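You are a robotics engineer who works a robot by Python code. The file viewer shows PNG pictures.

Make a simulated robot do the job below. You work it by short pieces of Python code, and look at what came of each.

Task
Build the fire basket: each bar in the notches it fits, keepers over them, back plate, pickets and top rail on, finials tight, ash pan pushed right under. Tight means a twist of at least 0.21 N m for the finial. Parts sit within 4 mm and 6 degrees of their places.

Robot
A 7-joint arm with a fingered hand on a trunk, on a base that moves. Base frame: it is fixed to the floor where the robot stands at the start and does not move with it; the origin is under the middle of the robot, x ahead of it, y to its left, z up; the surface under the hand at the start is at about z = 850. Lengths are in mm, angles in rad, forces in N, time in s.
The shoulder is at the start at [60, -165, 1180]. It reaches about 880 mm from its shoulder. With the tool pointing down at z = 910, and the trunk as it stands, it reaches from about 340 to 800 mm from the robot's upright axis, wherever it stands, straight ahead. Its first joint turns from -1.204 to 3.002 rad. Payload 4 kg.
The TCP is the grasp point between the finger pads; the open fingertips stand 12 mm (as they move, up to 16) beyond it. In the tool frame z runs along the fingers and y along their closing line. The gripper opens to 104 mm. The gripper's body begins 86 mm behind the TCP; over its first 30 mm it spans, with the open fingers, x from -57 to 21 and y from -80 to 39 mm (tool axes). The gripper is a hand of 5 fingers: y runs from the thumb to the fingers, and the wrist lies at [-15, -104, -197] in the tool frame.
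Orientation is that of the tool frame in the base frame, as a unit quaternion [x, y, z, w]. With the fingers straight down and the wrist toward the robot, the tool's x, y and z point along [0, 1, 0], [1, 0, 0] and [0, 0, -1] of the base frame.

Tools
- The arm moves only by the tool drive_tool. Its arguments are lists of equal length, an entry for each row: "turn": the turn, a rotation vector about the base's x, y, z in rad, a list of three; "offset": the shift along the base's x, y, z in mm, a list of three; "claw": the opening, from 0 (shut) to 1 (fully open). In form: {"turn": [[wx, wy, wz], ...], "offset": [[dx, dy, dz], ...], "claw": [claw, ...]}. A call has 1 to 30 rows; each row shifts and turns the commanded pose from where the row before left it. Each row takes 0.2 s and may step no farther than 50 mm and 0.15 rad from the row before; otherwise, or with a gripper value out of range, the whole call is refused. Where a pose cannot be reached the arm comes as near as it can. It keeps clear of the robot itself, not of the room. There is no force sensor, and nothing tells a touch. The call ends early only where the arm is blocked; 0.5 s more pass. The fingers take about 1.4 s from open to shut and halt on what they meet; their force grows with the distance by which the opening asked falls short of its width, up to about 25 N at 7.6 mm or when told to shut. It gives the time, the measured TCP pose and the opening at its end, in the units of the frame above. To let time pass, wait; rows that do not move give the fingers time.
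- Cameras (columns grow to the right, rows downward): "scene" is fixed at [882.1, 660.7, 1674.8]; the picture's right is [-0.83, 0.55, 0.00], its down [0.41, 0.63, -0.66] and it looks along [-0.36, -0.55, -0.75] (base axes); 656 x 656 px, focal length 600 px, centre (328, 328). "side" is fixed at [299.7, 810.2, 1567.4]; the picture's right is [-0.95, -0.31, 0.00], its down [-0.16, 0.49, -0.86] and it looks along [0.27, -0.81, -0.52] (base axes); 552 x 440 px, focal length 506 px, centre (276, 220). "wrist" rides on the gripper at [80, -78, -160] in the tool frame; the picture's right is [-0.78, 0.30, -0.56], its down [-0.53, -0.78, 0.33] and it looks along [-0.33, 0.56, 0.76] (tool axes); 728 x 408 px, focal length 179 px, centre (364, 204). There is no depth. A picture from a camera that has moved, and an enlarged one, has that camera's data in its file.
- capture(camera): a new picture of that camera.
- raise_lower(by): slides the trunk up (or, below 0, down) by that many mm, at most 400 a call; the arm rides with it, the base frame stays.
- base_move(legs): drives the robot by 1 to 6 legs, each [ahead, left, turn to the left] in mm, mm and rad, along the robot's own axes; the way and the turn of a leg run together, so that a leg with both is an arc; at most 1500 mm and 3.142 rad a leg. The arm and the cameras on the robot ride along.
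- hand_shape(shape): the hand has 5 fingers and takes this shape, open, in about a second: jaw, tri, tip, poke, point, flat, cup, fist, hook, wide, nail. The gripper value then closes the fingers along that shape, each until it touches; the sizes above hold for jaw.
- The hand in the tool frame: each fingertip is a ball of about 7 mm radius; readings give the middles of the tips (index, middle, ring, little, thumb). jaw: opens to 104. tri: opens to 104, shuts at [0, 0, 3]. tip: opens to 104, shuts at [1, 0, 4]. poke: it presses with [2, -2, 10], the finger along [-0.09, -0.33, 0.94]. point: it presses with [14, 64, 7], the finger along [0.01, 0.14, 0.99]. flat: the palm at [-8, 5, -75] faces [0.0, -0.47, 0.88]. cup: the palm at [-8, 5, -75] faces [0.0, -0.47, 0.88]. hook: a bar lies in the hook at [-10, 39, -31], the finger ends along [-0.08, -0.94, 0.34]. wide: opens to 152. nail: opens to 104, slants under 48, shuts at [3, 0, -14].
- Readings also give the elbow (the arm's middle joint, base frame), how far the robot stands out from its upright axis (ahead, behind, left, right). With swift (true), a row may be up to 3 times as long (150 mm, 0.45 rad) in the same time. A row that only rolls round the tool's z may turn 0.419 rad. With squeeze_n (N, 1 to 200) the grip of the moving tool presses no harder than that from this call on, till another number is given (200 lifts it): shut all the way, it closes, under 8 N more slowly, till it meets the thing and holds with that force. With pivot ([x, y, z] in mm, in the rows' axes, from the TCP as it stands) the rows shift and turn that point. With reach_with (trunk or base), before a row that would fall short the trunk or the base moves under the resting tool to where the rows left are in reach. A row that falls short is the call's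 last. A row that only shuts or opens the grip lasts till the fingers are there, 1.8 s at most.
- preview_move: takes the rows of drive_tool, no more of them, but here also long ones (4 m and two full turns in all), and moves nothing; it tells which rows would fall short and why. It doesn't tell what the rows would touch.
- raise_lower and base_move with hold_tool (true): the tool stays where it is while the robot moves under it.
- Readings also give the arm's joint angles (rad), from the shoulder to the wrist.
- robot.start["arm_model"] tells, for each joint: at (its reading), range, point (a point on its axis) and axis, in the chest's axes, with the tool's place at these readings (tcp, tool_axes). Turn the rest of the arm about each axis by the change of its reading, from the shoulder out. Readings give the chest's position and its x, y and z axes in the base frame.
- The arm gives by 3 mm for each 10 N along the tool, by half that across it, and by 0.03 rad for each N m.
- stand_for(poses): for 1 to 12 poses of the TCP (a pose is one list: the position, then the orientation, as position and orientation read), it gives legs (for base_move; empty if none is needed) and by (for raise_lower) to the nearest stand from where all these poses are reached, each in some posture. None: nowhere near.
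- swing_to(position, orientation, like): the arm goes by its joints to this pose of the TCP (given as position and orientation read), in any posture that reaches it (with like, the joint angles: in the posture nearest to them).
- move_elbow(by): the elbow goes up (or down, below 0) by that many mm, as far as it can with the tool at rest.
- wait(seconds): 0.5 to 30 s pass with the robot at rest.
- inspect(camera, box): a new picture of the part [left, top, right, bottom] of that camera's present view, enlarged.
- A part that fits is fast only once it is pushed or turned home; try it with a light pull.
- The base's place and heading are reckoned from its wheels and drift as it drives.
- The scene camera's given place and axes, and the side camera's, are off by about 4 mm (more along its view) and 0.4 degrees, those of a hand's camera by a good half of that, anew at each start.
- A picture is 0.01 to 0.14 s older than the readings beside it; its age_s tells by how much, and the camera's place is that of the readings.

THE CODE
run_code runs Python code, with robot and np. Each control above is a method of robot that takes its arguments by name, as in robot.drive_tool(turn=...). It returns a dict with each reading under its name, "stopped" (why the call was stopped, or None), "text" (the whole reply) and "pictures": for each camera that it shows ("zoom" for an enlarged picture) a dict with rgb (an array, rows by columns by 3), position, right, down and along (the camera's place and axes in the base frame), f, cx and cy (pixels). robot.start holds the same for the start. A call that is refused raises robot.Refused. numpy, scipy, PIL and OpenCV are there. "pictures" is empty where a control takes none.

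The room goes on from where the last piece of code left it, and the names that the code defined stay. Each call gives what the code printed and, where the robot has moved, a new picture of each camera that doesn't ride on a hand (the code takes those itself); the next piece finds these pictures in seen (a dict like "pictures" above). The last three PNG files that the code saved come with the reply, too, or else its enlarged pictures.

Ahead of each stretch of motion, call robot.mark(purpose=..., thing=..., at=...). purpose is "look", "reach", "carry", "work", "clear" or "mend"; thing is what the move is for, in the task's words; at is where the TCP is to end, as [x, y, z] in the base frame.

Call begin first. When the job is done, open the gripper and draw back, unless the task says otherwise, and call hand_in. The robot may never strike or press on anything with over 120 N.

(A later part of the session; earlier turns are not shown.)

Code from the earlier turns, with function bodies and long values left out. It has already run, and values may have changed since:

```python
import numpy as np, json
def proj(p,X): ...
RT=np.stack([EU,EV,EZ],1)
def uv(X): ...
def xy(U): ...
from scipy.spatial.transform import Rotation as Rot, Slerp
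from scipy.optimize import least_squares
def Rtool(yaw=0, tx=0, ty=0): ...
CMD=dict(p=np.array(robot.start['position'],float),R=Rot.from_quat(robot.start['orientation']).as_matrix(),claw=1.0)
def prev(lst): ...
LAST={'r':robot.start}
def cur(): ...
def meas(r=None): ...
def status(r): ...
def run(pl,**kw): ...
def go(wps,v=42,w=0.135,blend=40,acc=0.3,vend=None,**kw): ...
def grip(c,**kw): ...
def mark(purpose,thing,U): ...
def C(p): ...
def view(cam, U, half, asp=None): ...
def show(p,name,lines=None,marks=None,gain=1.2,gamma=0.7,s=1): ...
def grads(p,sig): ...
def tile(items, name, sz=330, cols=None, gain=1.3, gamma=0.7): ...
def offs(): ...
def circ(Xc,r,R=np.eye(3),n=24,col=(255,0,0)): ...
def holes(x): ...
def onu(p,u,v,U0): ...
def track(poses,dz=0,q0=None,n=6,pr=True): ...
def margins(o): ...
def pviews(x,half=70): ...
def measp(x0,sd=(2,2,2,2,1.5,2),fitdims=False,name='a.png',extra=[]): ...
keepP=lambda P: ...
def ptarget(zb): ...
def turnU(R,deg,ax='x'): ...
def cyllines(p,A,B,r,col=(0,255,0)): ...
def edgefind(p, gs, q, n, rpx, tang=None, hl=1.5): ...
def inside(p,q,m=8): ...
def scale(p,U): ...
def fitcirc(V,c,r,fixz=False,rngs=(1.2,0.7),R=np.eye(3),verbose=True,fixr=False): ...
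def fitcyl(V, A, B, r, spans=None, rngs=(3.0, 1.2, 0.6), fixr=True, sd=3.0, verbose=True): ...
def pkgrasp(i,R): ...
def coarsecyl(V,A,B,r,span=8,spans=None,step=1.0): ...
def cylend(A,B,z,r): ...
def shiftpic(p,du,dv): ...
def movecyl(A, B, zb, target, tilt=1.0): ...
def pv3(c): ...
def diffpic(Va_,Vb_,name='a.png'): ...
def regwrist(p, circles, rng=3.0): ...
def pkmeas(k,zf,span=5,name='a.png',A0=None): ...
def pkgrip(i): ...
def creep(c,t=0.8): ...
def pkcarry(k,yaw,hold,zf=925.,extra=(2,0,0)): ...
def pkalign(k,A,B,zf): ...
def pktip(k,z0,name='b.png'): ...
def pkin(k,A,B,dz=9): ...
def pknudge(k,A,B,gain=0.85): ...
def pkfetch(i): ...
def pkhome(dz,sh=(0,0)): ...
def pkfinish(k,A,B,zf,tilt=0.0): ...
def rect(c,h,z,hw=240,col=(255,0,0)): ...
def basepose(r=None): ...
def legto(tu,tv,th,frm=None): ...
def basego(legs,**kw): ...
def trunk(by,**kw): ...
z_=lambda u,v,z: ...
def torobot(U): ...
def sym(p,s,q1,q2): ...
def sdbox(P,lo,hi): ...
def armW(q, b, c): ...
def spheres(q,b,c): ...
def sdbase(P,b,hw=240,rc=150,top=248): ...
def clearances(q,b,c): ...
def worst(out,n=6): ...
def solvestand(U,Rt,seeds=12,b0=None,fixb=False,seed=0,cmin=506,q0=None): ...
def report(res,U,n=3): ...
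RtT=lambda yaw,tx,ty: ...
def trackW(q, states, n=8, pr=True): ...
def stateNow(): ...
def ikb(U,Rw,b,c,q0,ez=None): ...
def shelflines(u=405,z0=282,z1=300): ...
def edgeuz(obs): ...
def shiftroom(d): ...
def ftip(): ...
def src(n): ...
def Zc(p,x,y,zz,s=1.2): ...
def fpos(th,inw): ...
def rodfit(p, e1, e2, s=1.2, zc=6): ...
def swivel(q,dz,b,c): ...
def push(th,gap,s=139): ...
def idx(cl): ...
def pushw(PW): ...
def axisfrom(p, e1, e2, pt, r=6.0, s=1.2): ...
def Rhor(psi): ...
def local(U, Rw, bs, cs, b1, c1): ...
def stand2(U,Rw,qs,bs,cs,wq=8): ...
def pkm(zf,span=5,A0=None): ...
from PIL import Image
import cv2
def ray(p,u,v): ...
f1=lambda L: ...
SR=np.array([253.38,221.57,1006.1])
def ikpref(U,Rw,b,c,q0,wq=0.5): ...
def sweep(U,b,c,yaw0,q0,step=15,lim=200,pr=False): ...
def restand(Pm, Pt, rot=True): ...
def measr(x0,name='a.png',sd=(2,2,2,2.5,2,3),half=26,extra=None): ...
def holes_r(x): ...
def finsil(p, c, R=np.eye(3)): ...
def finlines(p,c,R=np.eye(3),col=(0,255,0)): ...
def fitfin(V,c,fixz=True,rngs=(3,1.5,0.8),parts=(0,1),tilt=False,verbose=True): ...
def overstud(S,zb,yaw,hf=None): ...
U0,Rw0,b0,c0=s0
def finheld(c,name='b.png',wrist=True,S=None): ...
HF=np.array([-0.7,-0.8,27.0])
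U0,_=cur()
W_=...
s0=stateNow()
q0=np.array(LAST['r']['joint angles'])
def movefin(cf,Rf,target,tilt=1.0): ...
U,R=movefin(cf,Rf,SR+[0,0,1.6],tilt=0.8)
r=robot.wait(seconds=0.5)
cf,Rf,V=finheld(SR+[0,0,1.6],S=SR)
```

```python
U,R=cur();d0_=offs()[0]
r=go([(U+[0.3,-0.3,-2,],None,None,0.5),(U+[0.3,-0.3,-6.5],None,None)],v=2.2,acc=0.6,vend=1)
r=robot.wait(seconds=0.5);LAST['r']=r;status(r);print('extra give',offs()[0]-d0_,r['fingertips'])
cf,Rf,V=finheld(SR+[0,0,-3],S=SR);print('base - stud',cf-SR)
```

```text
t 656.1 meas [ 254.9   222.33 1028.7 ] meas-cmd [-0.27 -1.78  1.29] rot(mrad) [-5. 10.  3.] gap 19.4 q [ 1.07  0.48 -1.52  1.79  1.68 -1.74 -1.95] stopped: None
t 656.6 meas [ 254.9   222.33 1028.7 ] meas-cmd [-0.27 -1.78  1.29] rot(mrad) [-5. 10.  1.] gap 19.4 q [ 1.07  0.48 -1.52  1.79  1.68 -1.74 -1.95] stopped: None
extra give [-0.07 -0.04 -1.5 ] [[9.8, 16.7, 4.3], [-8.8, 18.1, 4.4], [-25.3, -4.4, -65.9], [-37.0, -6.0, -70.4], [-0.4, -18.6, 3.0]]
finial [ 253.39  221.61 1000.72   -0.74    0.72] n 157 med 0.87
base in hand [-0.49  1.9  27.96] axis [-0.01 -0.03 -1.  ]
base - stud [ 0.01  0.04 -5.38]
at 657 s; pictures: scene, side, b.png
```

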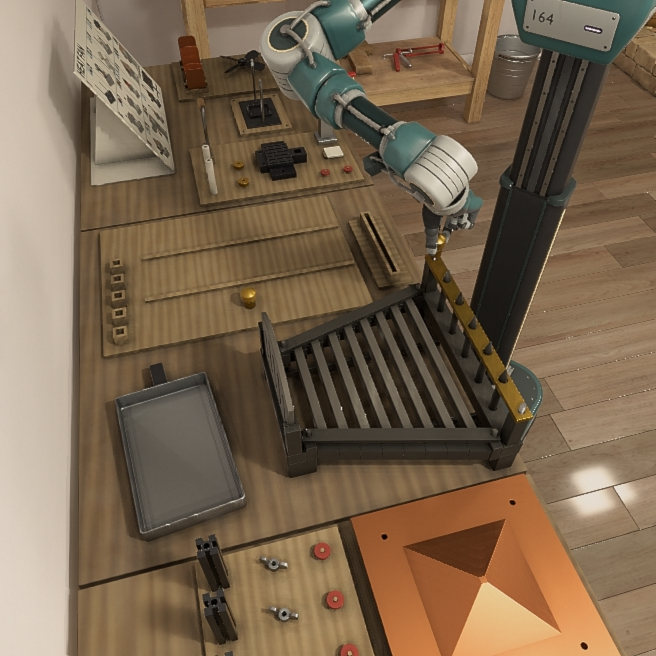

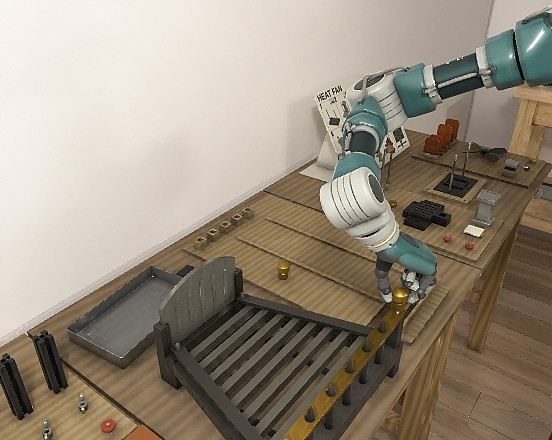

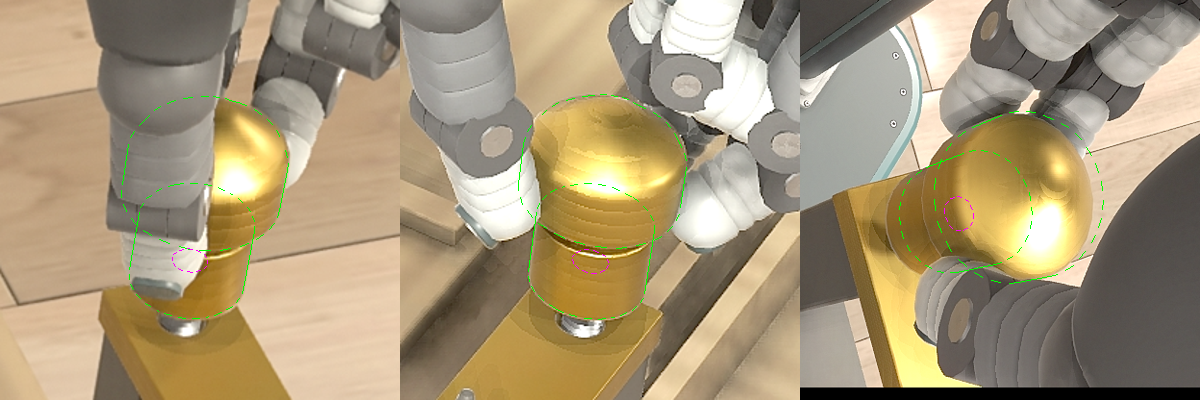

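```python
U,R=cur();d0_=offs()[0]
r=go([(U+[0,0,-4],None,None)],v=2,acc=0.8,vend=1)
r=robot.wait(seconds=0.5);LAST['r']=r;status(r);print('extra give',offs()[0]-d0_,r['fingertips'])
cf,Rf,V=finheld(SR+[0,0,-8],S=SR);print('base - stud',cf-SR)
```

```text
t 657.6 meas [ 254.82  221.98 1024.2 ] meas-cmd [-0.36 -2.13  0.79] rot(mrad) [-5. 10.  3.] gap 19.4 q [ 1.06  0.48 -1.52  1.79  1.67 -1.74 -1.96] stopped: None
t 658.1 meas [ 254.94  221.92 1024.3 ] meas-cmd [-0.23 -2.19  0.89] rot(mrad) [-3.  8.  3.] gap 19.4 q [ 1.06  0.48 -1.52  1.79  1.67 -1.74 -1.96] stopped: None
extra give [ 0.04 -0.41 -0.4 ] [[9.0, 18.1, 4.1], [-8.8, 18.1, 4.4], [-25.3, -4.4, -65.9], [-37.0, -6.0, -70.4], [-0.4, -18.6, 3.0]]
finial [253.24 220.92 995.82   1.22  -1.11] n 156 med 1.00
base in hand [-0.46  2.33 28.45] axis [-0.01  0.01 -1.  ]
base - stud [ -0.14  -0.65 -10.28]
at 658 s; pictures: scene, side, b.png
```

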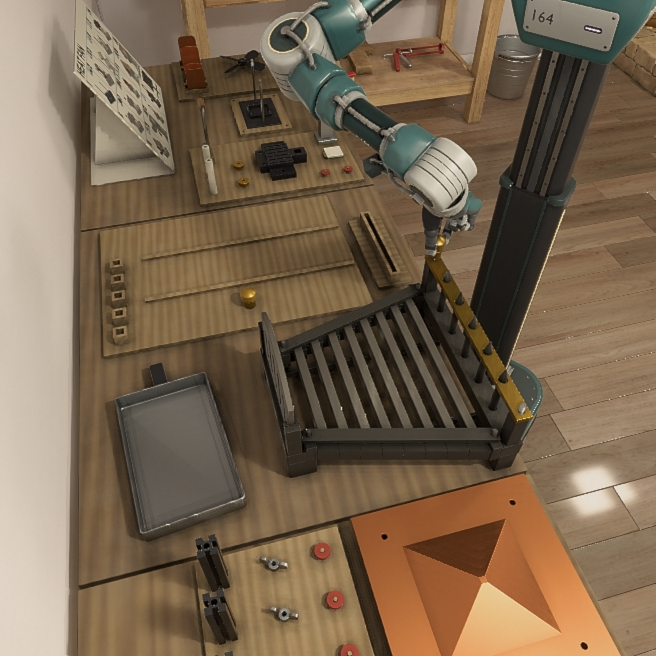

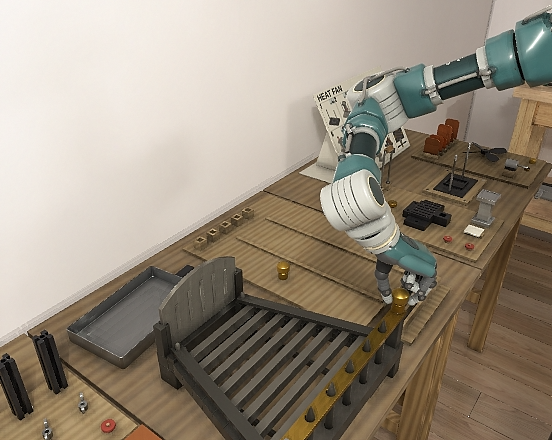

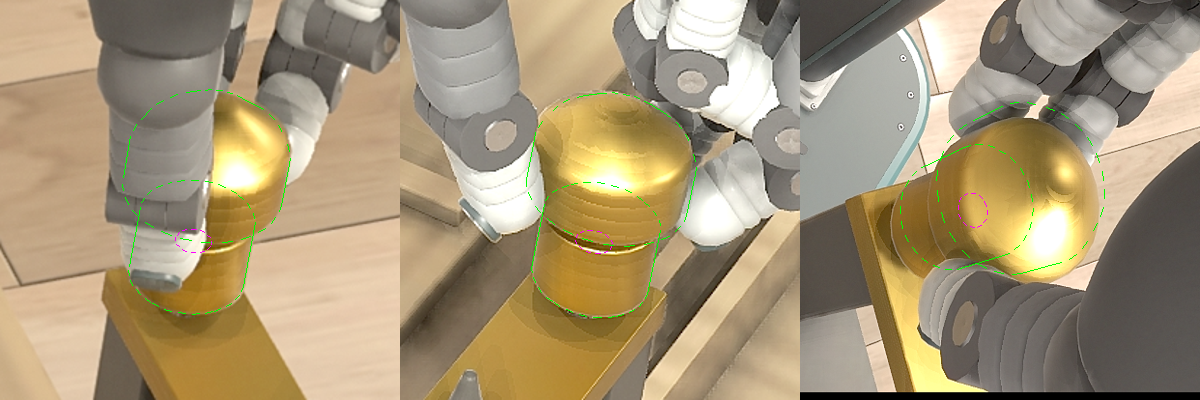

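```python
def finz(S,z0,cams=('scene','side'),name='b.png',pr=True):
    # height of a finial that sits on the stud's axis
    c=np.r_[S[:2],z0];V=[view(cn,c+[0,0,20],32) for cn in cams];G=[grads(p,1.0) for p in V];out=[]
    for p,gs in zip(V,G):
        zz=z0
        for rm in(2.5,1.2,0.7):
            M=[];c=np.r_[S[:2],zz];Sx=finsil(p,c);s=scale(p,c);cap=Sx[1][0].astype(np.float32);dq=proj(p,xy(c+[0,0,1]))-proj(p,xy(c))
            for k in(0,1):
                q,P=Sx[k]
                for i in range(len(q)):
                    e_=q[i]-q[i-1];ln=np.linalg.norm(e_);n=np.array([-e_[1],e_[0]])/ln;qq=(q[i]+q[i-1])/2
                    if abs(n@dq)<0.45*np.linalg.norm(dq) or not inside(p,qq) or (k==0 and cv2.pointPolygonTest(cap,(float(qq[0]),float(qq[1])),True)>-s): continue
                    if k==1 and P[i][2]<zz+28: continue
                    e=edgefind(p,gs,qq,n,rm*s+.5)
                    if e: M.append((k,(e[0]-qq)@n/(dq@n)))
            M=np.array(M);zz+=np.median(M[:,1])
        out.append(zz)
    if pr: print('finial base z',np.round(out,2))
    zz=np.mean(out)
    tile([(p,np.r_[S[:2],zz+18],36,finlines(p,np.r_[S[:2],zz])) for p in V],name,sz=420,cols=len(V));return zz
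finz(SR,996.3)
U,R=cur();d0_=offs()[0]
r=go([(U+[0,0,-2.5],None,None)],v=1.5,acc=0.8,vend=1)
r=robot.wait(seconds=0.5);LAST['r']=r;status(r);print('extra give',offs()[0]-d0_,r['fingertips'])
zf1=finz(SR,995)
```

```text
finial base z [997.22 996.46]
t 658.8 meas [ 254.84  222.2  1023.8 ] meas-cmd [-0.33 -1.91  2.89] rot(mrad) [-3.  8.  3.] gap 19.4 q [ 1.06  0.48 -1.52  1.78  1.67 -1.74 -1.96] stopped: None
t 659.3 meas [ 254.84  222.2  1023.7 ] meas-cmd [-0.33 -1.91  2.79] rot(mrad) [-3.  8.  3.] gap 19.4 q [ 1.06  0.48 -1.52  1.78  1.67 -1.74 -1.96] stopped: None
extra give [-0.1   0.28  1.9 ] [[9.0, 18.1, 4.1], [-9.3, 17.3, 3.6], [-25.3, -4.4, -65.9], [-37.0, -6.0, -70.4], [0.9, -18.2, 3.3]]
finial base z [997.06 996.5 ]
at 659 s; pictures: scene, side, b.png
```

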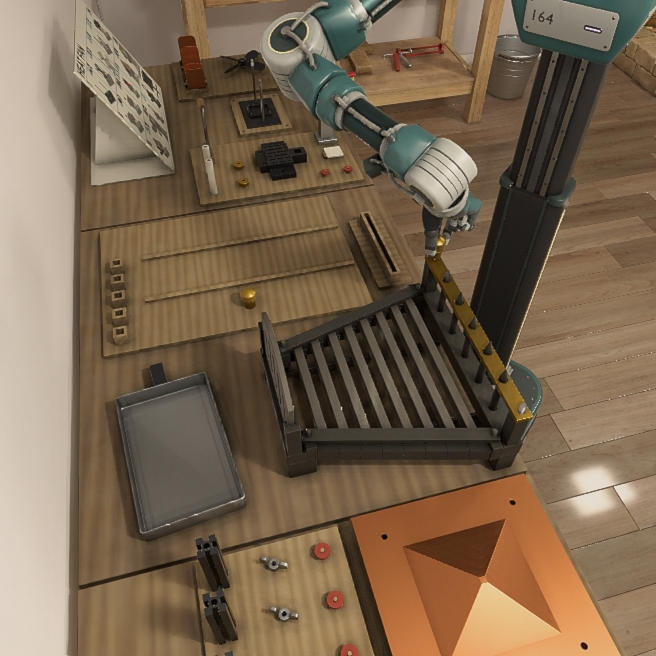

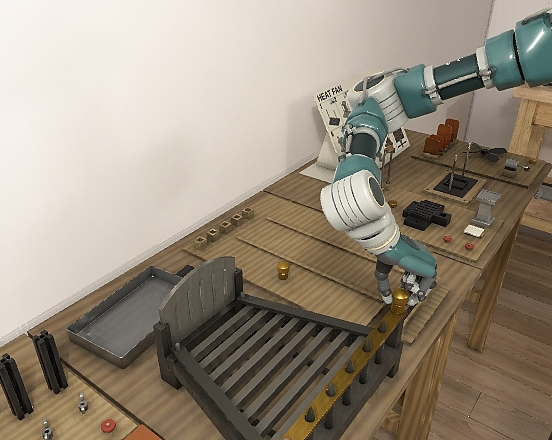

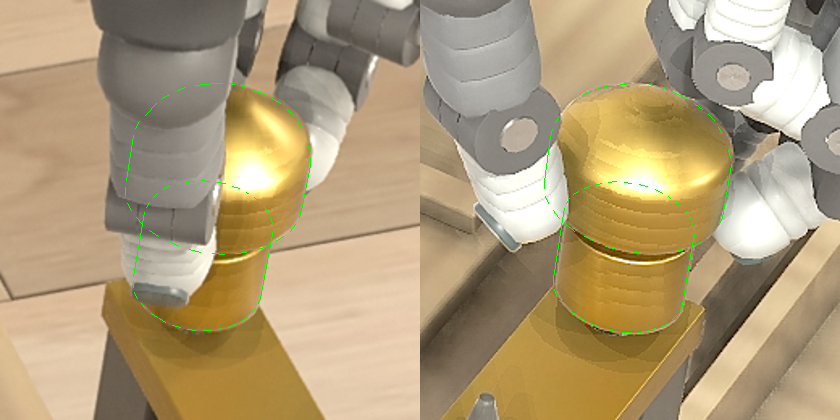

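```python
HC_=np.array([0.0,-0.3,0.0])
def pose_on(Cc,zc,yaw):
    Rt=RtT(yaw,0,0);return np.r_[Cc[:2],zc]-Rt@HC_,Rtool(yaw,0,0)
def prof(total,vmax=0.29,acc=0.1):
    # row angles (rad) that add up to total, easing in and out
    n=2
    while True:
        k=np.arange(1,n+1);s=np.minimum(vmax,np.minimum(k,k[::-1])*acc)
        if s.sum()>=total: return s*total/s.sum()
        n+=1
def strokerows(Cc,z0,z1,y0,y1,claw,vmax=0.29,acc=0.1):
    st=prof(abs(np.radians(y1-y0)),vmax,acc);f=np.cumsum(st)/st.sum()
    cl=claw if callable(claw) else (lambda a:claw)
    return [pose_on(Cc,z0+(z1-z0)*a,y0+(y1-y0)*a)+(float(cl(a)),) for a in f]
CR=np.array([255.0,223.3]);U,R=cur();zc0=U[2];print(U)
mark('work','finial',np.r_[CR,zc0])
pl=[]
for k,yw in enumerate((224,217,209)):
    a=(k+1)/3;U1,R1=pose_on(CR,zc0,yw);Rr=Rot.from_euler('z',yw-228,degrees=True).as_matrix()@R
    pl.append((U*(1-a)+U1*a,Rot.from_rotvec(Rot.from_matrix(R1@Rr.T).as_rotvec()*a).as_matrix()@Rr,CMD['claw']))
st=np.r_[0.2,np.full(11,0.26),0.2,0.14,0.07];ys=209-np.degrees(np.cumsum(st));print(ys[-1])
pl+=[pose_on(CR,zc0,y)+(CMD['claw'],) for y in ys]
r=run(pl);YAW=ys[-1]
r=robot.wait(seconds=0.5);LAST['r']=r;status(r);print(r['fingertips'],r['elbow'])
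zf2=finz(SR,996)
```

```text
[ 255.17  224.11 1020.91]
10.18364508960434
t 663.2 meas [ 254.36  222.34 1024.1 ] meas-cmd [-0.93 -1.01  3.19] rot(mrad) [ 4. -0. -4.] gap 19.6 q [ 0.11  0.32 -0.98  2.29 -0.41 -2.    1.32] stopped: None
t 663.7 meas [ 254.46  222.38 1024.2 ] meas-cmd [-0.84 -0.97  3.29] rot(mrad) [ 2. -1. -4.] gap 19.6 q [ 0.11  0.32 -0.98  2.29 -0.42 -2.01  1.32] stopped: None
[[9.0, 16.0, 4.1], [-9.5, 17.0, 3.7], [-25.3, -4.4, -65.9], [-37.0, -6.0, -70.4], [0.2, -20.2, 2.9]] [171.4, -172.9, 1083.7]
finial base z [995.82 995.81]
at 664 s; pictures: scene, side, b.png
```

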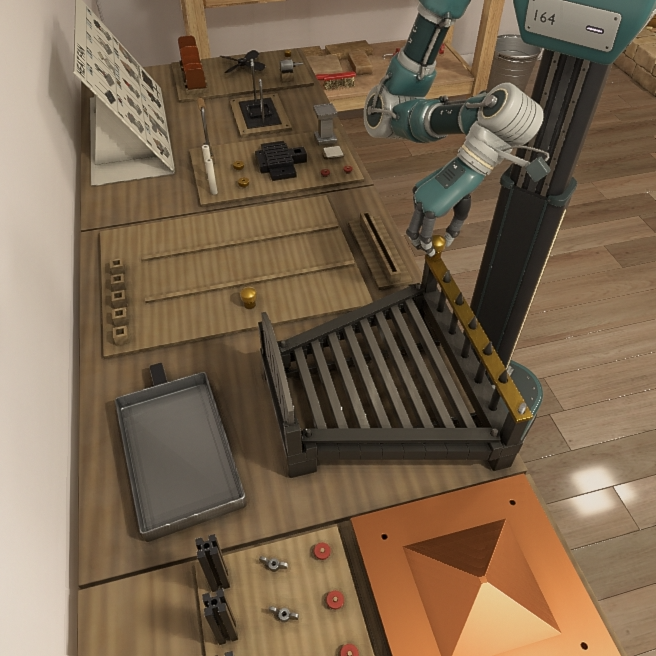

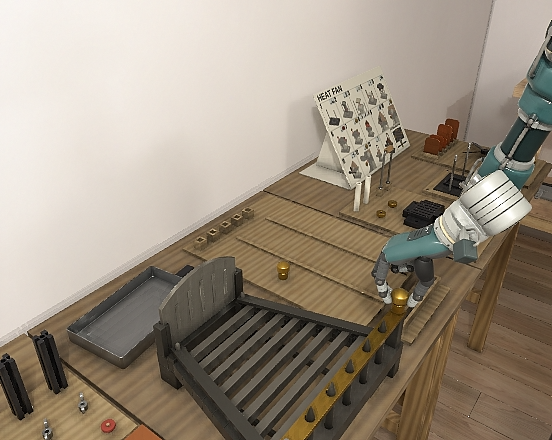

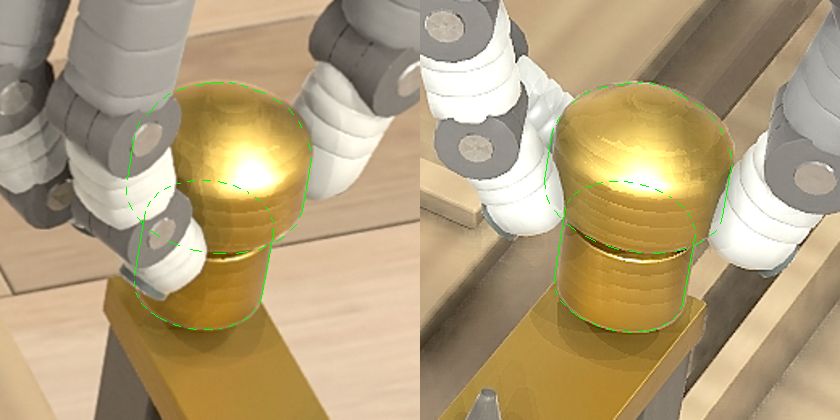

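```python
CR=np.array([254.4,223.2])
def cycle(Cc,zb,y1,y2,cl=0.13,op=0.38,hz=28.6,vb=0.33,vf=0.29):
    global YAW
    U,R=cur();drop=1.25*(y1-y2)/360
    pl=[(U,R,op)]+strokerows(Cc,U[2],zb+hz,YAW,y1,lambda a:op if a<0.93 else 0.32,vb,0.12)
    pl+=[pl[-1][:2]+(cl,)]
    r=run(pl)
    r=run(strokerows(Cc,zb+hz,zb+hz-drop,y1,y2,cl,vf,0.1));YAW=y2;return r
prev([pose_on(CR,1024.5,y) for y in(60,110,160,210,255,210,160,110,70,40)])
r=cycle(CR,995.8,250,40)
print(r['fingertips'],r['elbow'])
zf3=finz(SR,995.1)
```

```text
every row is in reach
fingertips at the last pose, as now bent (base frame): [[322.0, 126.0, 1021.0], [329.0, 110.0, 1021.0], [315.0, 87.0, 1091.0], [317.0, 76.0, 1096.0], [291.0, 105.0, 1022.0]]
t 669.6 meas [ 255.49  222.75 1025.6 ] meas-cmd [ 1.19 -0.16  1.2 ] rot(mrad) [ 2. -4. -1.] gap 20.7 q [ 1.23  0.38 -1.73  1.78  1.7  -1.76 -2.21] stopped: None
t 673.1 meas [ 252.89  223.19 1026.5 ] meas-cmd [-1.74 -0.2   2.83] rot(mrad) [ 2. -1. -7.] gap 20.9 q [ 0.43  0.65 -1.26  2.4  -0.03 -1.71  1.32] stopped: None
[[9.3, 16.9, 4.0], [-9.1, 18.4, 3.0], [-25.1, -4.2, -66.4], [-37.1, -4.5, -71.2], [0.9, -19.0, 3.1]] [272.2, -242.9, 1156.5]
finial base z [995.29 994.99]
at 673 s; pictures: scene, side, b.png
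```

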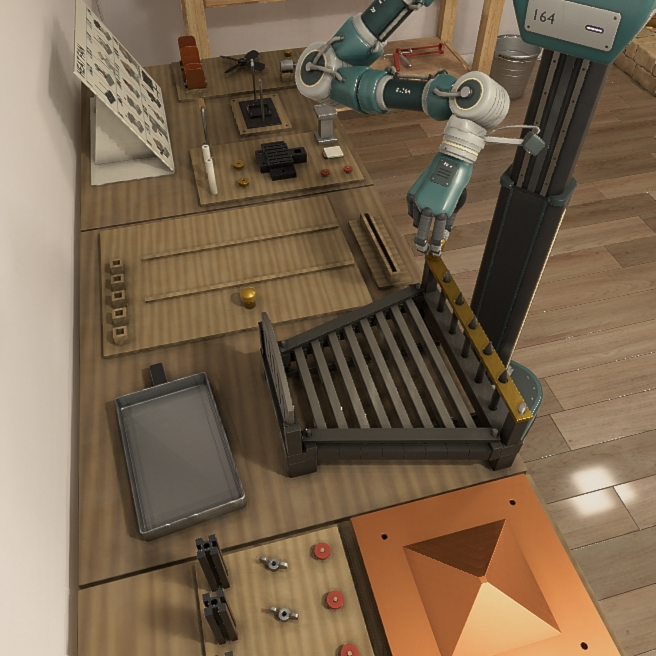

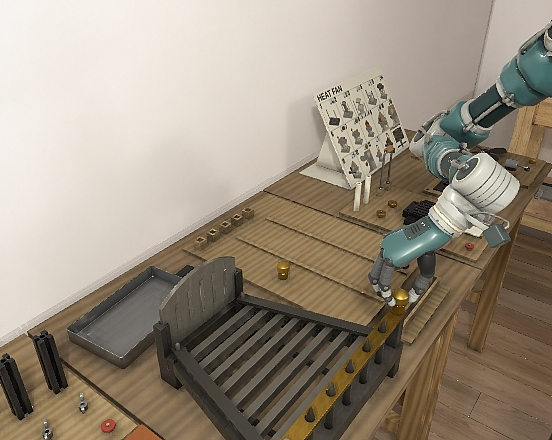

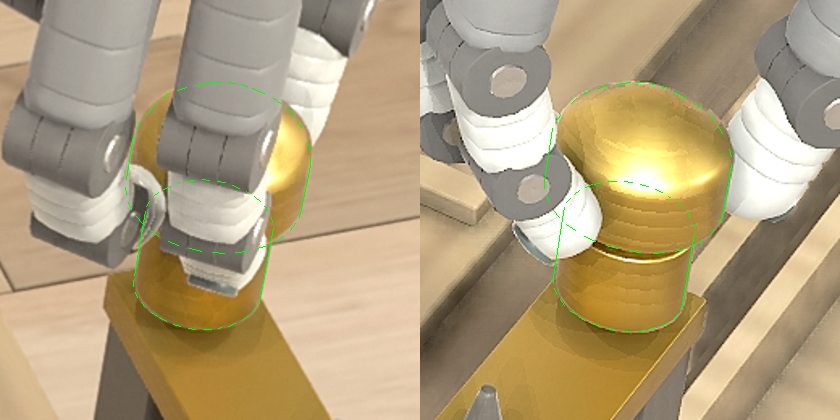

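```python
zb_=995.0
for i in range(3):
    r=cycle(CR,zb_,255,38,hz=27.3)
    print(r['fingertips'],r['elbow'])
    zb_=finz(SR,zb_-0.75,cams=('side',))
```

```text
t 679.3 meas [ 254.19  221.64 1022.2 ] meas-cmd [-0.13 -1.27 -0.1 ] rot(mrad) [ 4.  0. -2.] gap 19.6 q [ 1.25  0.36 -1.78  1.79  1.69 -1.75 -2.27] stopped: None
t 682.9 meas [ 253.97  221.67 1022.  ] meas-cmd [-0.67 -1.71  0.45] rot(mrad) [ 4.  1. -6.] gap 19.9 q [ 0.44  0.65 -1.29  2.39 -0.04 -1.73  1.37] stopped: None
[[10.4, 16.4, 4.6], [-8.6, 16.8, 3.8], [-26.3, -4.9, -65.6], [-37.0, -4.2, -70.3], [0.9, -19.3, 3.1]] [275.9, -240.6, 1154.7]
finial base z [994.26]
t 688.6 meas [ 254.99  221.51 1021.9 ] meas-cmd [ 0.66 -1.4   0.34] rot(mrad) [ 2.  4. -4.] gap 21.0 q [ 1.27  0.36 -1.81  1.78  1.71 -1.73 -2.28] stopped: None
t 692.1 meas [ 255.07  221.86 1021.8 ] meas-cmd [ 0.44 -1.53  0.99] rot(mrad) [11.  3. -0.] gap 19.7 q [ 0.47  0.67 -1.32  2.39 -0.02 -1.71  1.4 ] stopped: None
[[8.8, 17.1, 4.2], [-7.8, 17.0, 3.2], [-25.1, -4.3, -65.3], [-37.3, -5.1, -69.9], [1.6, -20.1, 2.7]] [286.6, -245.9, 1163.3]
finial base z [993.48]
t 698.1 meas [ 256.03  220.39 1022.3 ] meas-cmd [ 1.71 -2.52  1.52] rot(mrad) [-0.  4.  0.] gap 19.8 q [ 1.3   0.35 -1.84  1.78  1.73 -1.7  -2.29] stopped: None
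t 701.5 meas [ 255.27  222.78 1022.2 ] meas-cmd [ 0.63 -0.61  2.17] rot(mrad) [ 7.  2. -2.] gap 19.6 q [ 0.5   0.67 -1.35  2.38 -0.01 -1.72  1.42] stopped: None
[[9.3, 14.9, 3.3], [-8.9, 16.0, 4.0], [-24.7, -3.8, -65.9], [-36.5, -6.7, -69.9], [1.0, -20.2, 3.4]] [291.2, -241.3, 1167.4]
finial base z [992.84]
at 701 s; pictures: scene, side, b.png
```

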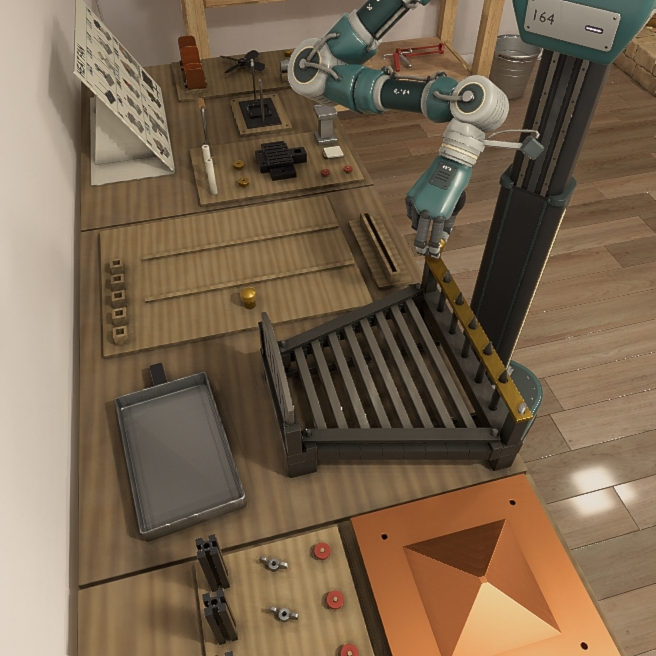

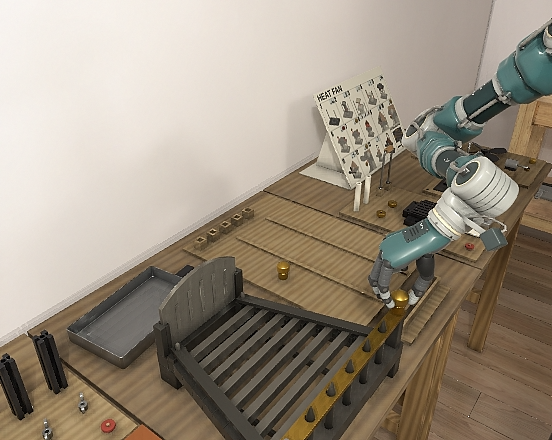

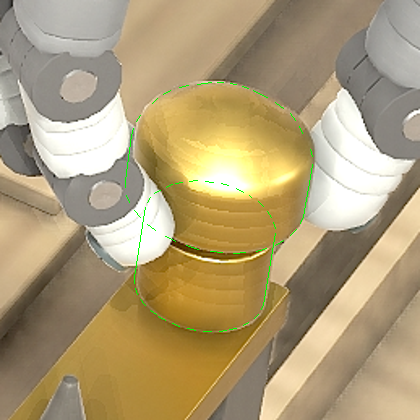

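```python
r=cycle(CR,zb_,255,38,hz=27.3,cl=0.05)
print(r['fingertips'],r['elbow'])
zb_=finz(SR,zb_-0.7,cams=('side',))
```

```text
t 706.8 meas [ 255.18  222.75 1016.  ] meas-cmd [ 0.85 -0.17 -4.14] rot(mrad) [-0.  2. -2.] gap 21.8 q [ 1.33  0.33 -1.9   1.77  1.75 -1.66 -2.29] stopped: None
t 710.2 meas [ 253.22  222.57 1015.7 ] meas-cmd [-1.42 -0.82 -3.69] rot(mrad) [ 6.  7. -5.] gap 19.3 q [ 0.55  0.67 -1.41  2.37  0.   -1.71  1.47] stopped: None
[[8.6, 16.0, 4.1], [-10.6, 16.7, 3.1], [-25.2, -3.8, -66.6], [-37.1, -6.0, -71.4], [0.3, -17.1, 1.6]] [300.6, -239.3, 1172.9]
finial base z [992.35]
at 710 s; pictures: scene, side, b.png
```

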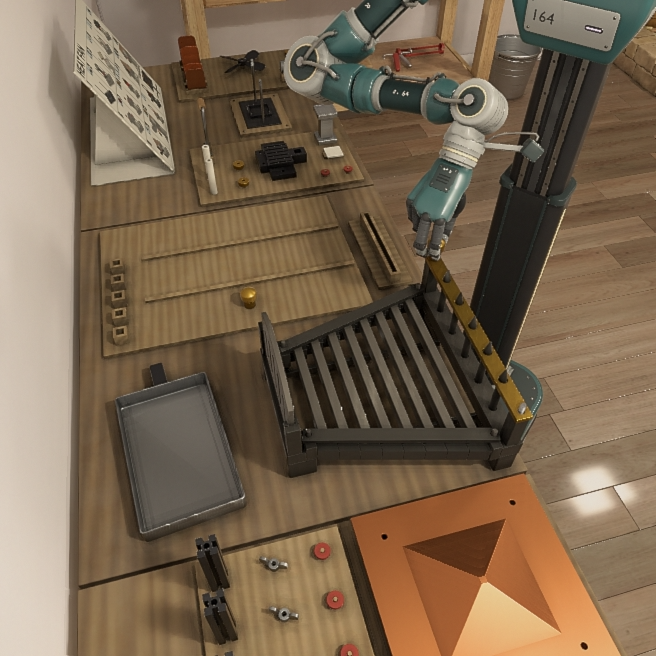

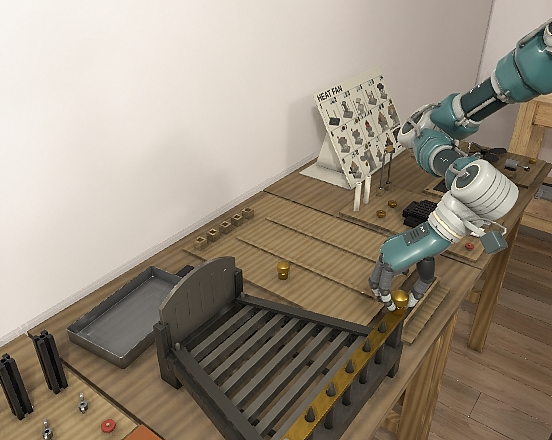

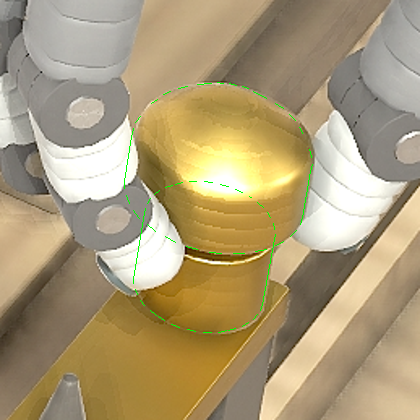

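```python
c=np.r_[SR[:2],992.3]
zw=view('wrist',c+[0,0,28],20)
g=np.asarray(zw['rgb']).astype(np.float32).mean(2);hp=g/(cv2.GaussianBlur(g,(0,0),6)+1)-1;hp=cv2.GaussianBlur(hp,(0,0),1.0)
Image.fromarray(np.hstack([np.asarray(zw['rgb'])[:,200:560],np.repeat(np.clip(128+hp[:,200:560,None]*3500,0,255),3,2).astype(np.uint8)])).resize((1296,734),Image.BICUBIC).save('a.png')
V=[view('side',c+[0,0,4],18),view('scene',c+[0,0,4],18),view('wrist',c+[0,0,4],18)]
tile([(p,c+[0,0,3],17,circ(np.r_[SR[:2],991.8],10.3)) for p in V],'b.png',sz=420,cols=3)
```

```text
at 710 s; pictures: a.png, b.png
```

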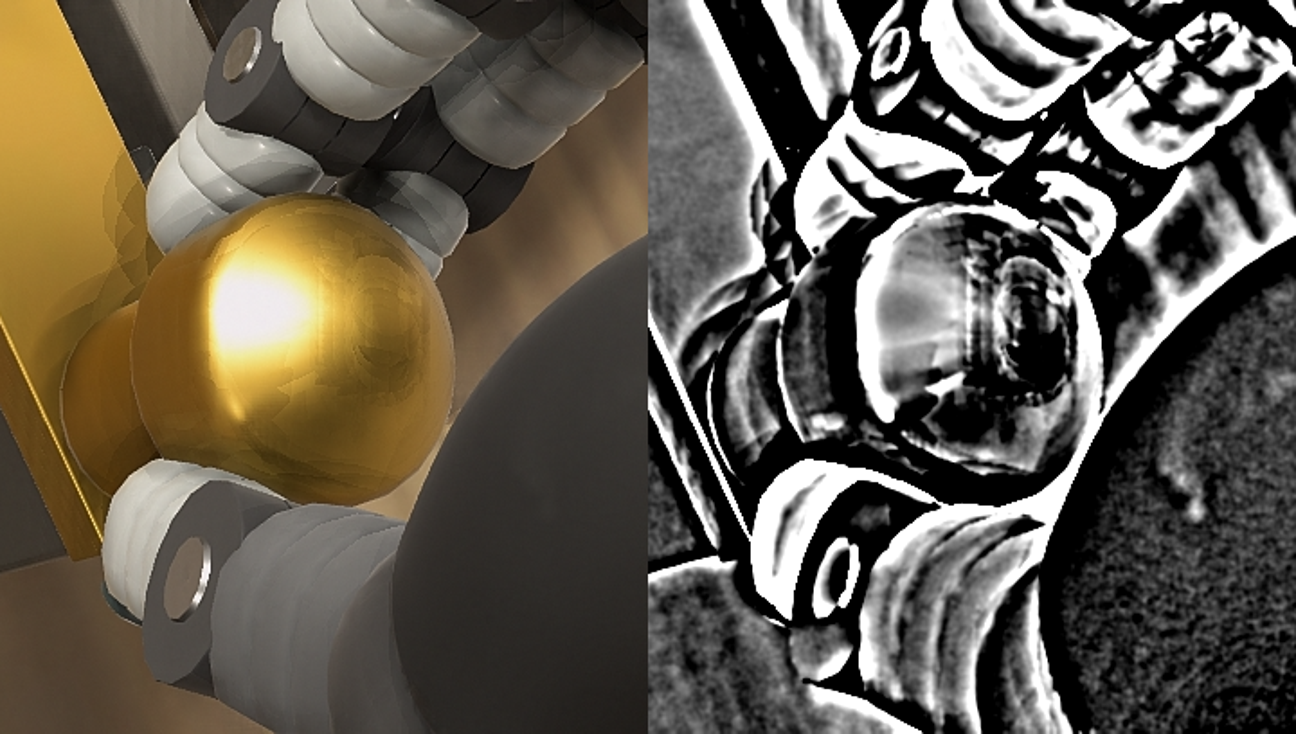

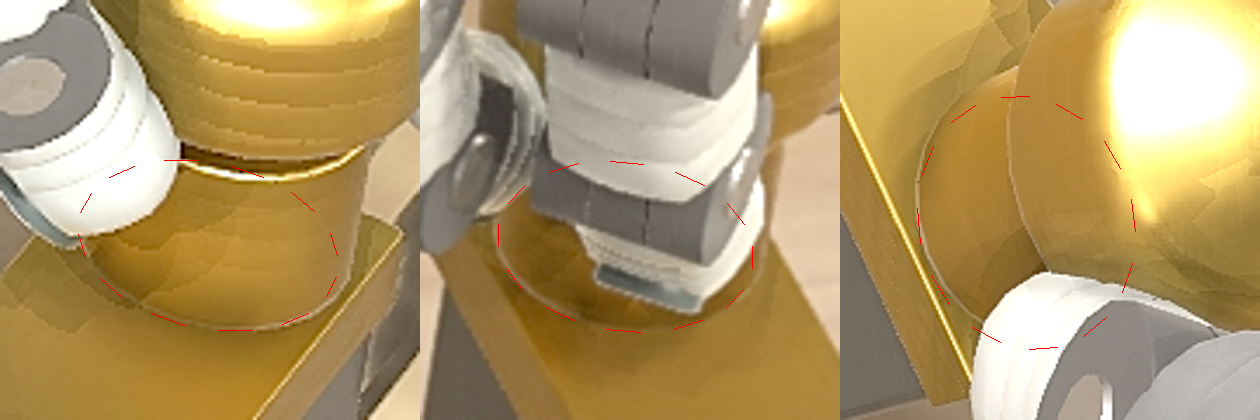

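```python
def windback(Cc,zc,y1,cl,op=0.38,vb=0.33):
    global YAW
    U,R=cur()
    pl=[(U,R,op)]+strokerows(Cc,U[2],zc,YAW,y1,lambda a:op if a<0.93 else 0.32,vb,0.12);pl+=[pl[-1][:2]+(cl,)]
    r=run(pl);YAW=y1;return r
def turnto(Cc,zc,y2,vf=0.22):
    global YAW
    r=run(strokerows(Cc,cur()[0][2],zc,YAW,y2,CMD['claw'],vf,0.08));YAW=y2;return r
r=windback(CR,992.2+29.6,255,0.11);print(r['fingertips'])
finz(SR,992.2,cams=('side',),name='a.png')
r=turnto(CR,992.0+29.6,150);print(r['fingertips'])
zb_=finz(SR,992.0,cams=('side','scene'))
```

```text
t 715.4 meas [ 255.05  222.81 1021.3 ] meas-cmd [ 0.73 -0.11 -0.5 ] rot(mrad) [-4.  2.  2.] gap 20.4 q [ 1.39  0.32 -1.94  1.78  1.8  -1.62 -2.3 ] stopped: None
[[9.1, 16.8, 4.5], [-8.9, 16.3, 4.1], [-25.0, -7.6, -57.2], [-35.8, -8.9, -63.2], [0.0, -19.5, 3.5]]
finial base z [992.09]
t 717.9 meas [ 253.28  221.53 1021.8 ] meas-cmd [-0.86 -1.82  0.2 ] rot(mrad) [-1.  4.  5.] gap 17.7 q [ 1.29  0.84 -1.87  2.05  1.7  -0.75 -0.95] stopped: None
[[9.1, 16.8, 4.5], [-8.9, 16.3, 4.1], [-25.2, -4.2, -65.4], [-37.6, -5.0, -70.1], [0.4, -19.5, 3.4]]
finial base z [991.71 992.14]
at 718 s; pictures: scene, side, a.png, b.png
```

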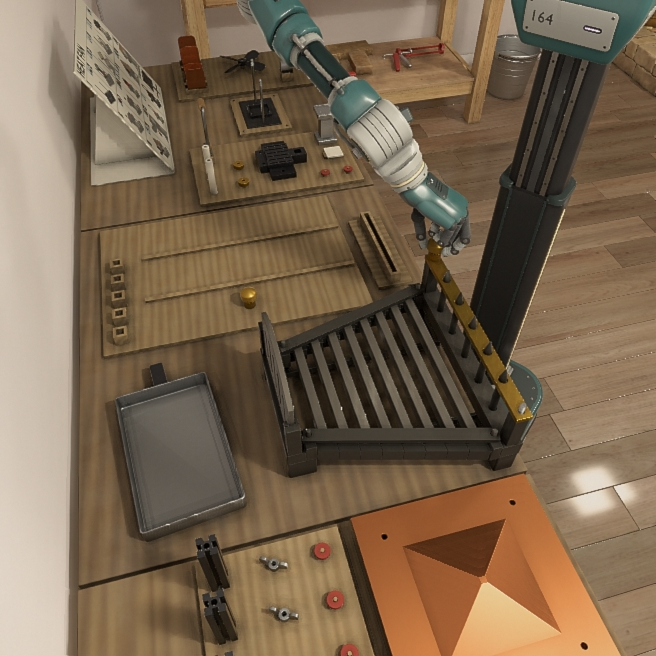

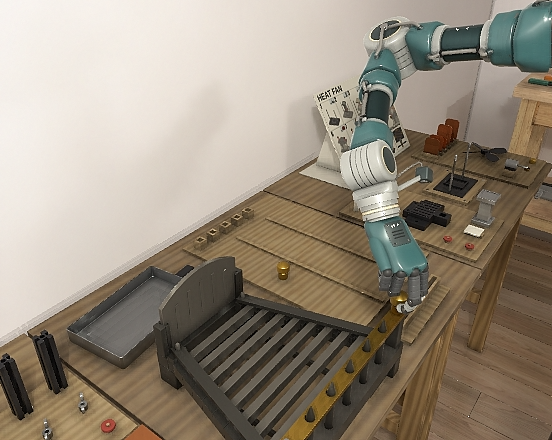

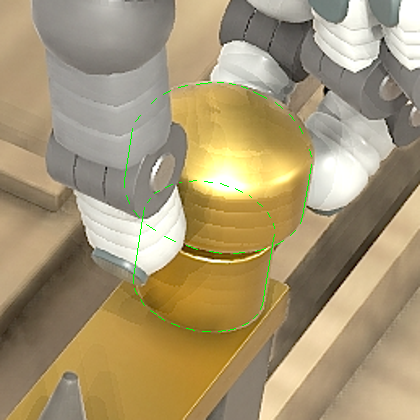

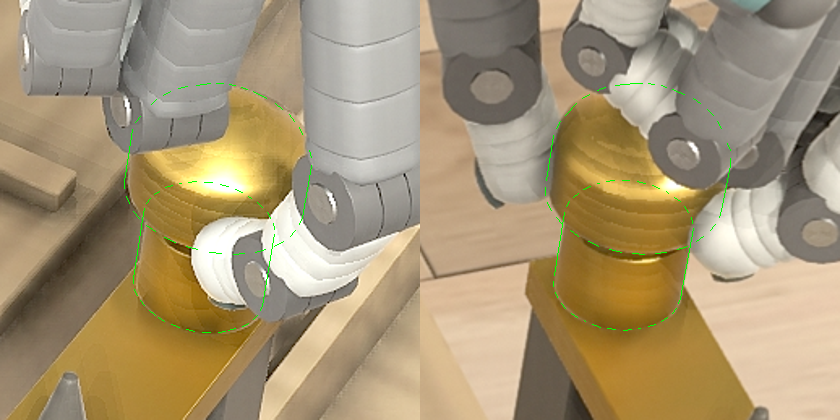

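```python
r=turnto(CR,991.7+29.6,38);print(r['fingertips'])
zb_=finz(SR,991.5,cams=('side','scene'))
```

```text
t 720.6 meas [ 253.37  224.22 1021.1 ] meas-cmd [-1.27  0.83 -0.2 ] rot(mrad) [ 6. -2.  5.] gap 17.6 q [ 0.62  0.68 -1.47  2.38  0.03 -1.72  1.51] stopped: None
[[8.7, 14.6, 4.0], [-8.9, 16.3, 4.1], [-25.2, -4.2, -65.4], [-37.6, -5.0, -70.1], [-3.7, -20.0, 3.5]]
finial base z [991.56 991.73]
at 721 s; pictures: scene, side, b.png
```

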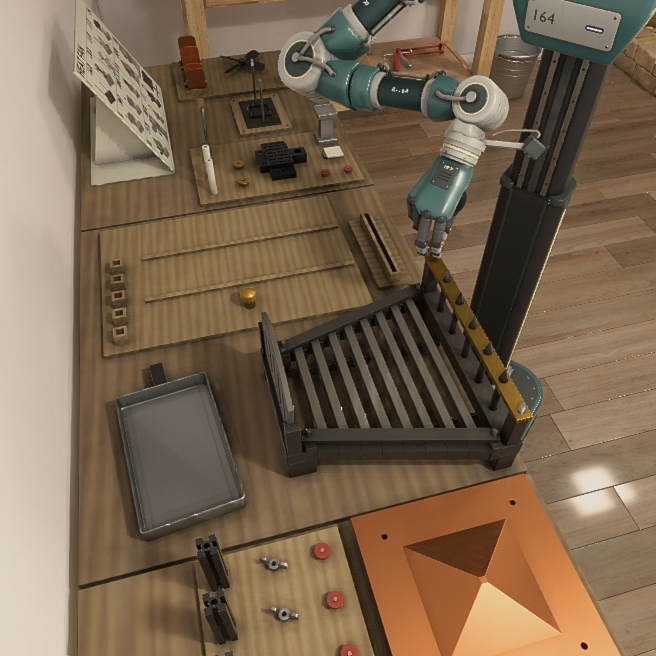

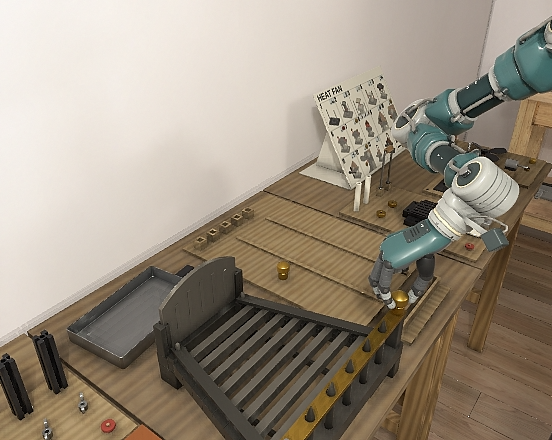

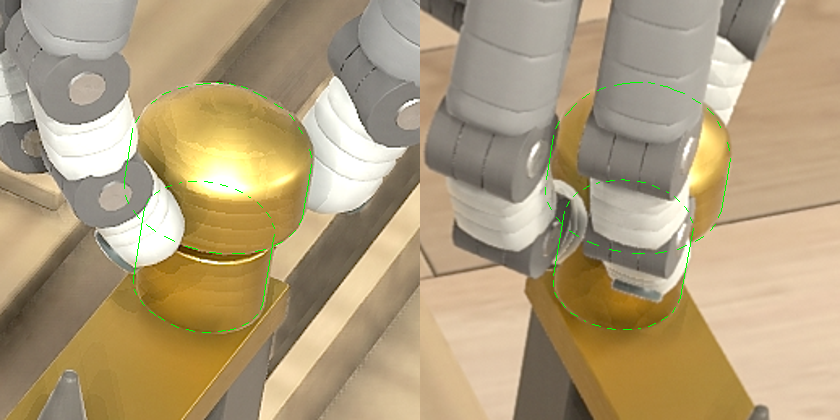

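```python
def wristset(boxes):
    return [C(robot.inspect(camera='wrist',box=b)['pictures']['zoom']) for b in boxes]
pw=C(robot.capture(camera='wrist')['pictures']['wrist'])
show(pw,'a.png',s=1.5)
BX=[[0,0,242,136],[0,136,242,272],[0,272,242,408],[180,20,422,156],[200,250,442,386],[400,0,642,136]]
W1=wristset(BX);r1=LAST['r']
r=grip(0.38);r=robot.wait(seconds=0.5);LAST['r']=r;status(r);print(r['fingertips'])
W2=wristset(BX)
print(np.array(r['joint angles'])-np.array(r1['joint angles']))
def depthpt(p,x,y):
    o,d=ray(p,x,y);o=uv(o);d=uv(d)
    if d[2]>-0.05: return o+d*1500
    for zz,(u0,u1,v0,v1) in [(991.8,(241,266,209,552)),(925,(238,575,215,545)),(855,(222,872,-900,1300))]:
        P=o+d*(zz-o[2])/d[2]
        if u0<P[0]<u1 and v0<P[1]<v1: return P
    P=o+d*(0-o[2])/d[2]
    return P if P[0]<892 else o+d*(892-o[0])/d[0]
def springback(W1,W2,U):
    obs=[]
    for p1,p2 in zip(W1,W2):
        g1=cv2.cvtColor(np.asarray(p1['rgb']),cv2.COLOR_RGB2GRAY);g2=cv2.cvtColor(np.asarray(p2['rgb']),cv2.COLOR_RGB2GRAY)
        g1=cv2.GaussianBlur(g1,(0,0),1.2);g2=cv2.GaussianBlur(g2,(0,0),1.2)
        k=cv2.goodFeaturesToTrack(g1,80,0.03,14,blockSize=9)
        if k is None: continue
        k2,st,er=cv2.calcOpticalFlowPyrLK(g1,g2,k,None,winSize=(25,25),maxLevel=2)
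        for a,b,s_,e_ in zip(k[:,0],k2[:,0],st[:,0],er[:,0]):
            if s_ and e_<4:
                P=depthpt(p1,*a)
                if np.linalg.norm(P[:2]-U[:2])>45: obs.append((p1,P,b-a))
    def f(y):
        D=Rot.from_rotvec(y[3:]*1e-3).as_matrix();out=[]
        for p,P,dq in obs: out.append(proj(p,xy(U+D.T@(P-U-y[:3])))-proj(p,xy(P))-dq)
        return np.concatenate(out)/0.25
    s=least_squares(f,np.zeros(6),loss='cauchy');print('hand moved',s.x[:3].round(2),'turned mrad',s.x[3:].round(1),'n',len(obs),'med',np.median(np.abs(s.fun)).round(2));return s.x
springback(W1,W2,meas()[0])
```

```text
t 722.1 meas [ 254.27  221.14 1021.9 ] meas-cmd [-0.37 -2.24  0.6 ] rot(mrad) [ 6. -2.  5.] gap 38.9 q [ 0.62  0.68 -1.47  2.38  0.03 -1.72  1.51] stopped: None
t 722.6 meas [ 254.23  221.23 1021.9 ] meas-cmd [-0.4  -2.15  0.6 ] rot(mrad) [ 6. -2.  5.] gap 38.9 q [ 0.62  0.68 -1.47  2.38  0.03 -1.72  1.51] stopped: None
[[9.6, 27.6, 3.4], [-8.2, 27.1, 3.9], [-25.4, -7.4, -55.5], [-35.8, -8.4, -62.0], [-1.2, -27.8, 3.0]]
[ 0. -0.  0.  0.  0. -0.  0.]
hand moved [ 1.12 -1.48 -0.15] turned mrad [-1.1 -0.5 -1.7] n 122 med 0.78
at 723 s; pictures: scene, side, a.png
```

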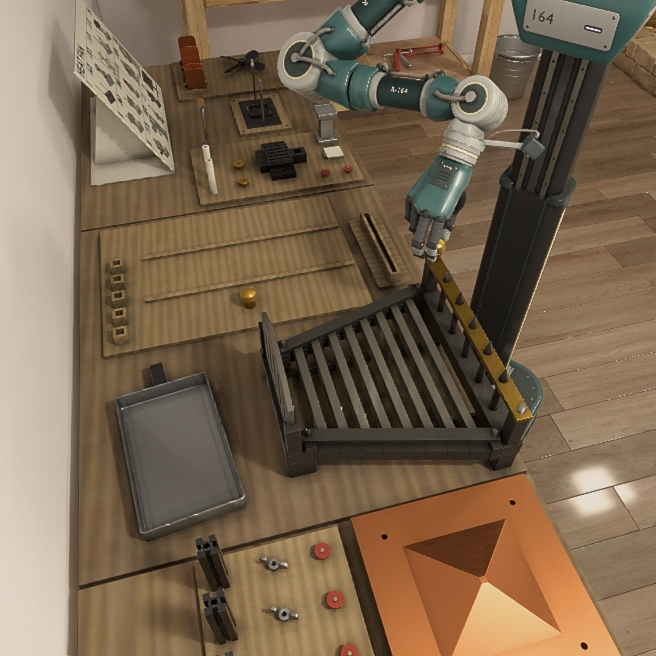

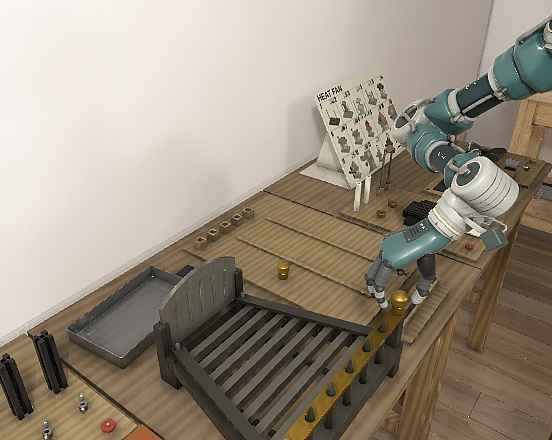

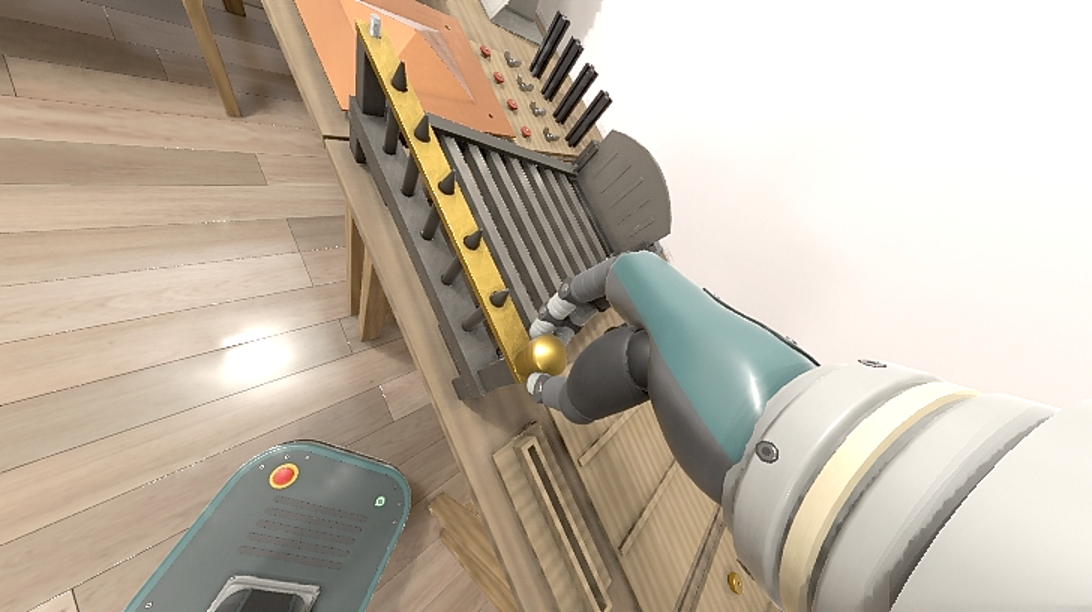

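```python
U,R=cur()
pl=strokerows(CR,U[2],991.6+30.0,YAW,170,lambda a:0.38 if a<0.9 else 0.32,0.33,0.12);pl+=[pl[-1][:2]+(0.06,)]
r=run(pl);YAW=170;print(r['fingertips'])
for y in(125,80,38):
    r=turnto(CR,991.5+30.0,y,vf=0.16);print(r['fingertips'])
    zb_=finz(SR,991.5,cams=('side','scene'))
```

```text
t 726.0 meas [ 255.71  221.56 1021.5 ] meas-cmd [ 1.61 -1.7  -0.1 ] rot(mrad) [ 4. -1.  1.] gap 20.5 q [ 1.35  0.74 -1.91  1.95  1.89 -0.91 -1.32] stopped: None
[[9.0, 16.9, 3.6], [-10.0, 18.2, 4.4], [-24.6, -6.8, -59.7], [-36.0, -6.4, -66.1], [0.4, -17.9, 3.3]]
t 727.9 meas [ 255.03  221.1  1021.4 ] meas-cmd [ 0.8  -2.35 -0.1 ] rot(mrad) [3. 8. 8.] gap 18.4 q [ 1.34  0.91 -1.99  2.19  1.19 -0.54 -0.17] stopped: None
[[8.6, 15.7, 3.0], [-8.7, 17.1, 3.6], [-25.0, -3.5, -64.9], [-37.0, -4.4, -71.1], [-5.1, -17.5, 2.0]]
finial base z [991.58 991.7 ]
t 729.6 meas [ 263.32  219.63 1020.7 ] meas-cmd [ 8.87 -3.86 -0.8 ] rot(mrad) [ 7. -7. -6.] gap 12.7 q [ 0.89  0.94 -1.65  2.38  0.29 -1.03  0.98] stopped: None
[[7.4, 19.0, 4.2], [-9.7, 4.8, -1.2], [-25.0, -3.5, -64.9], [-37.0, -4.4, -71.1], [-8.5, -10.2, 0.3]]
finial base z [991.51 991.5 ]
t 731.2 meas [ 261.74  221.08 1021.2 ] meas-cmd [ 7.1 -2.3 -0.3] rot(mrad) [ 5. -4. -2.] gap 7.1 q [ 0.67  0.69 -1.52  2.39  0.05 -1.72  1.55] stopped: None
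[[9.2, 15.9, 4.3], [-9.5, 8.1, 2.3], [-25.0, -3.5, -64.9], [-37.0, -4.4, -71.1], [-12.9, -5.0, -0.4]]
finial base z [991.65 991.74]
at 731 s; pictures: scene, side, b.png
```

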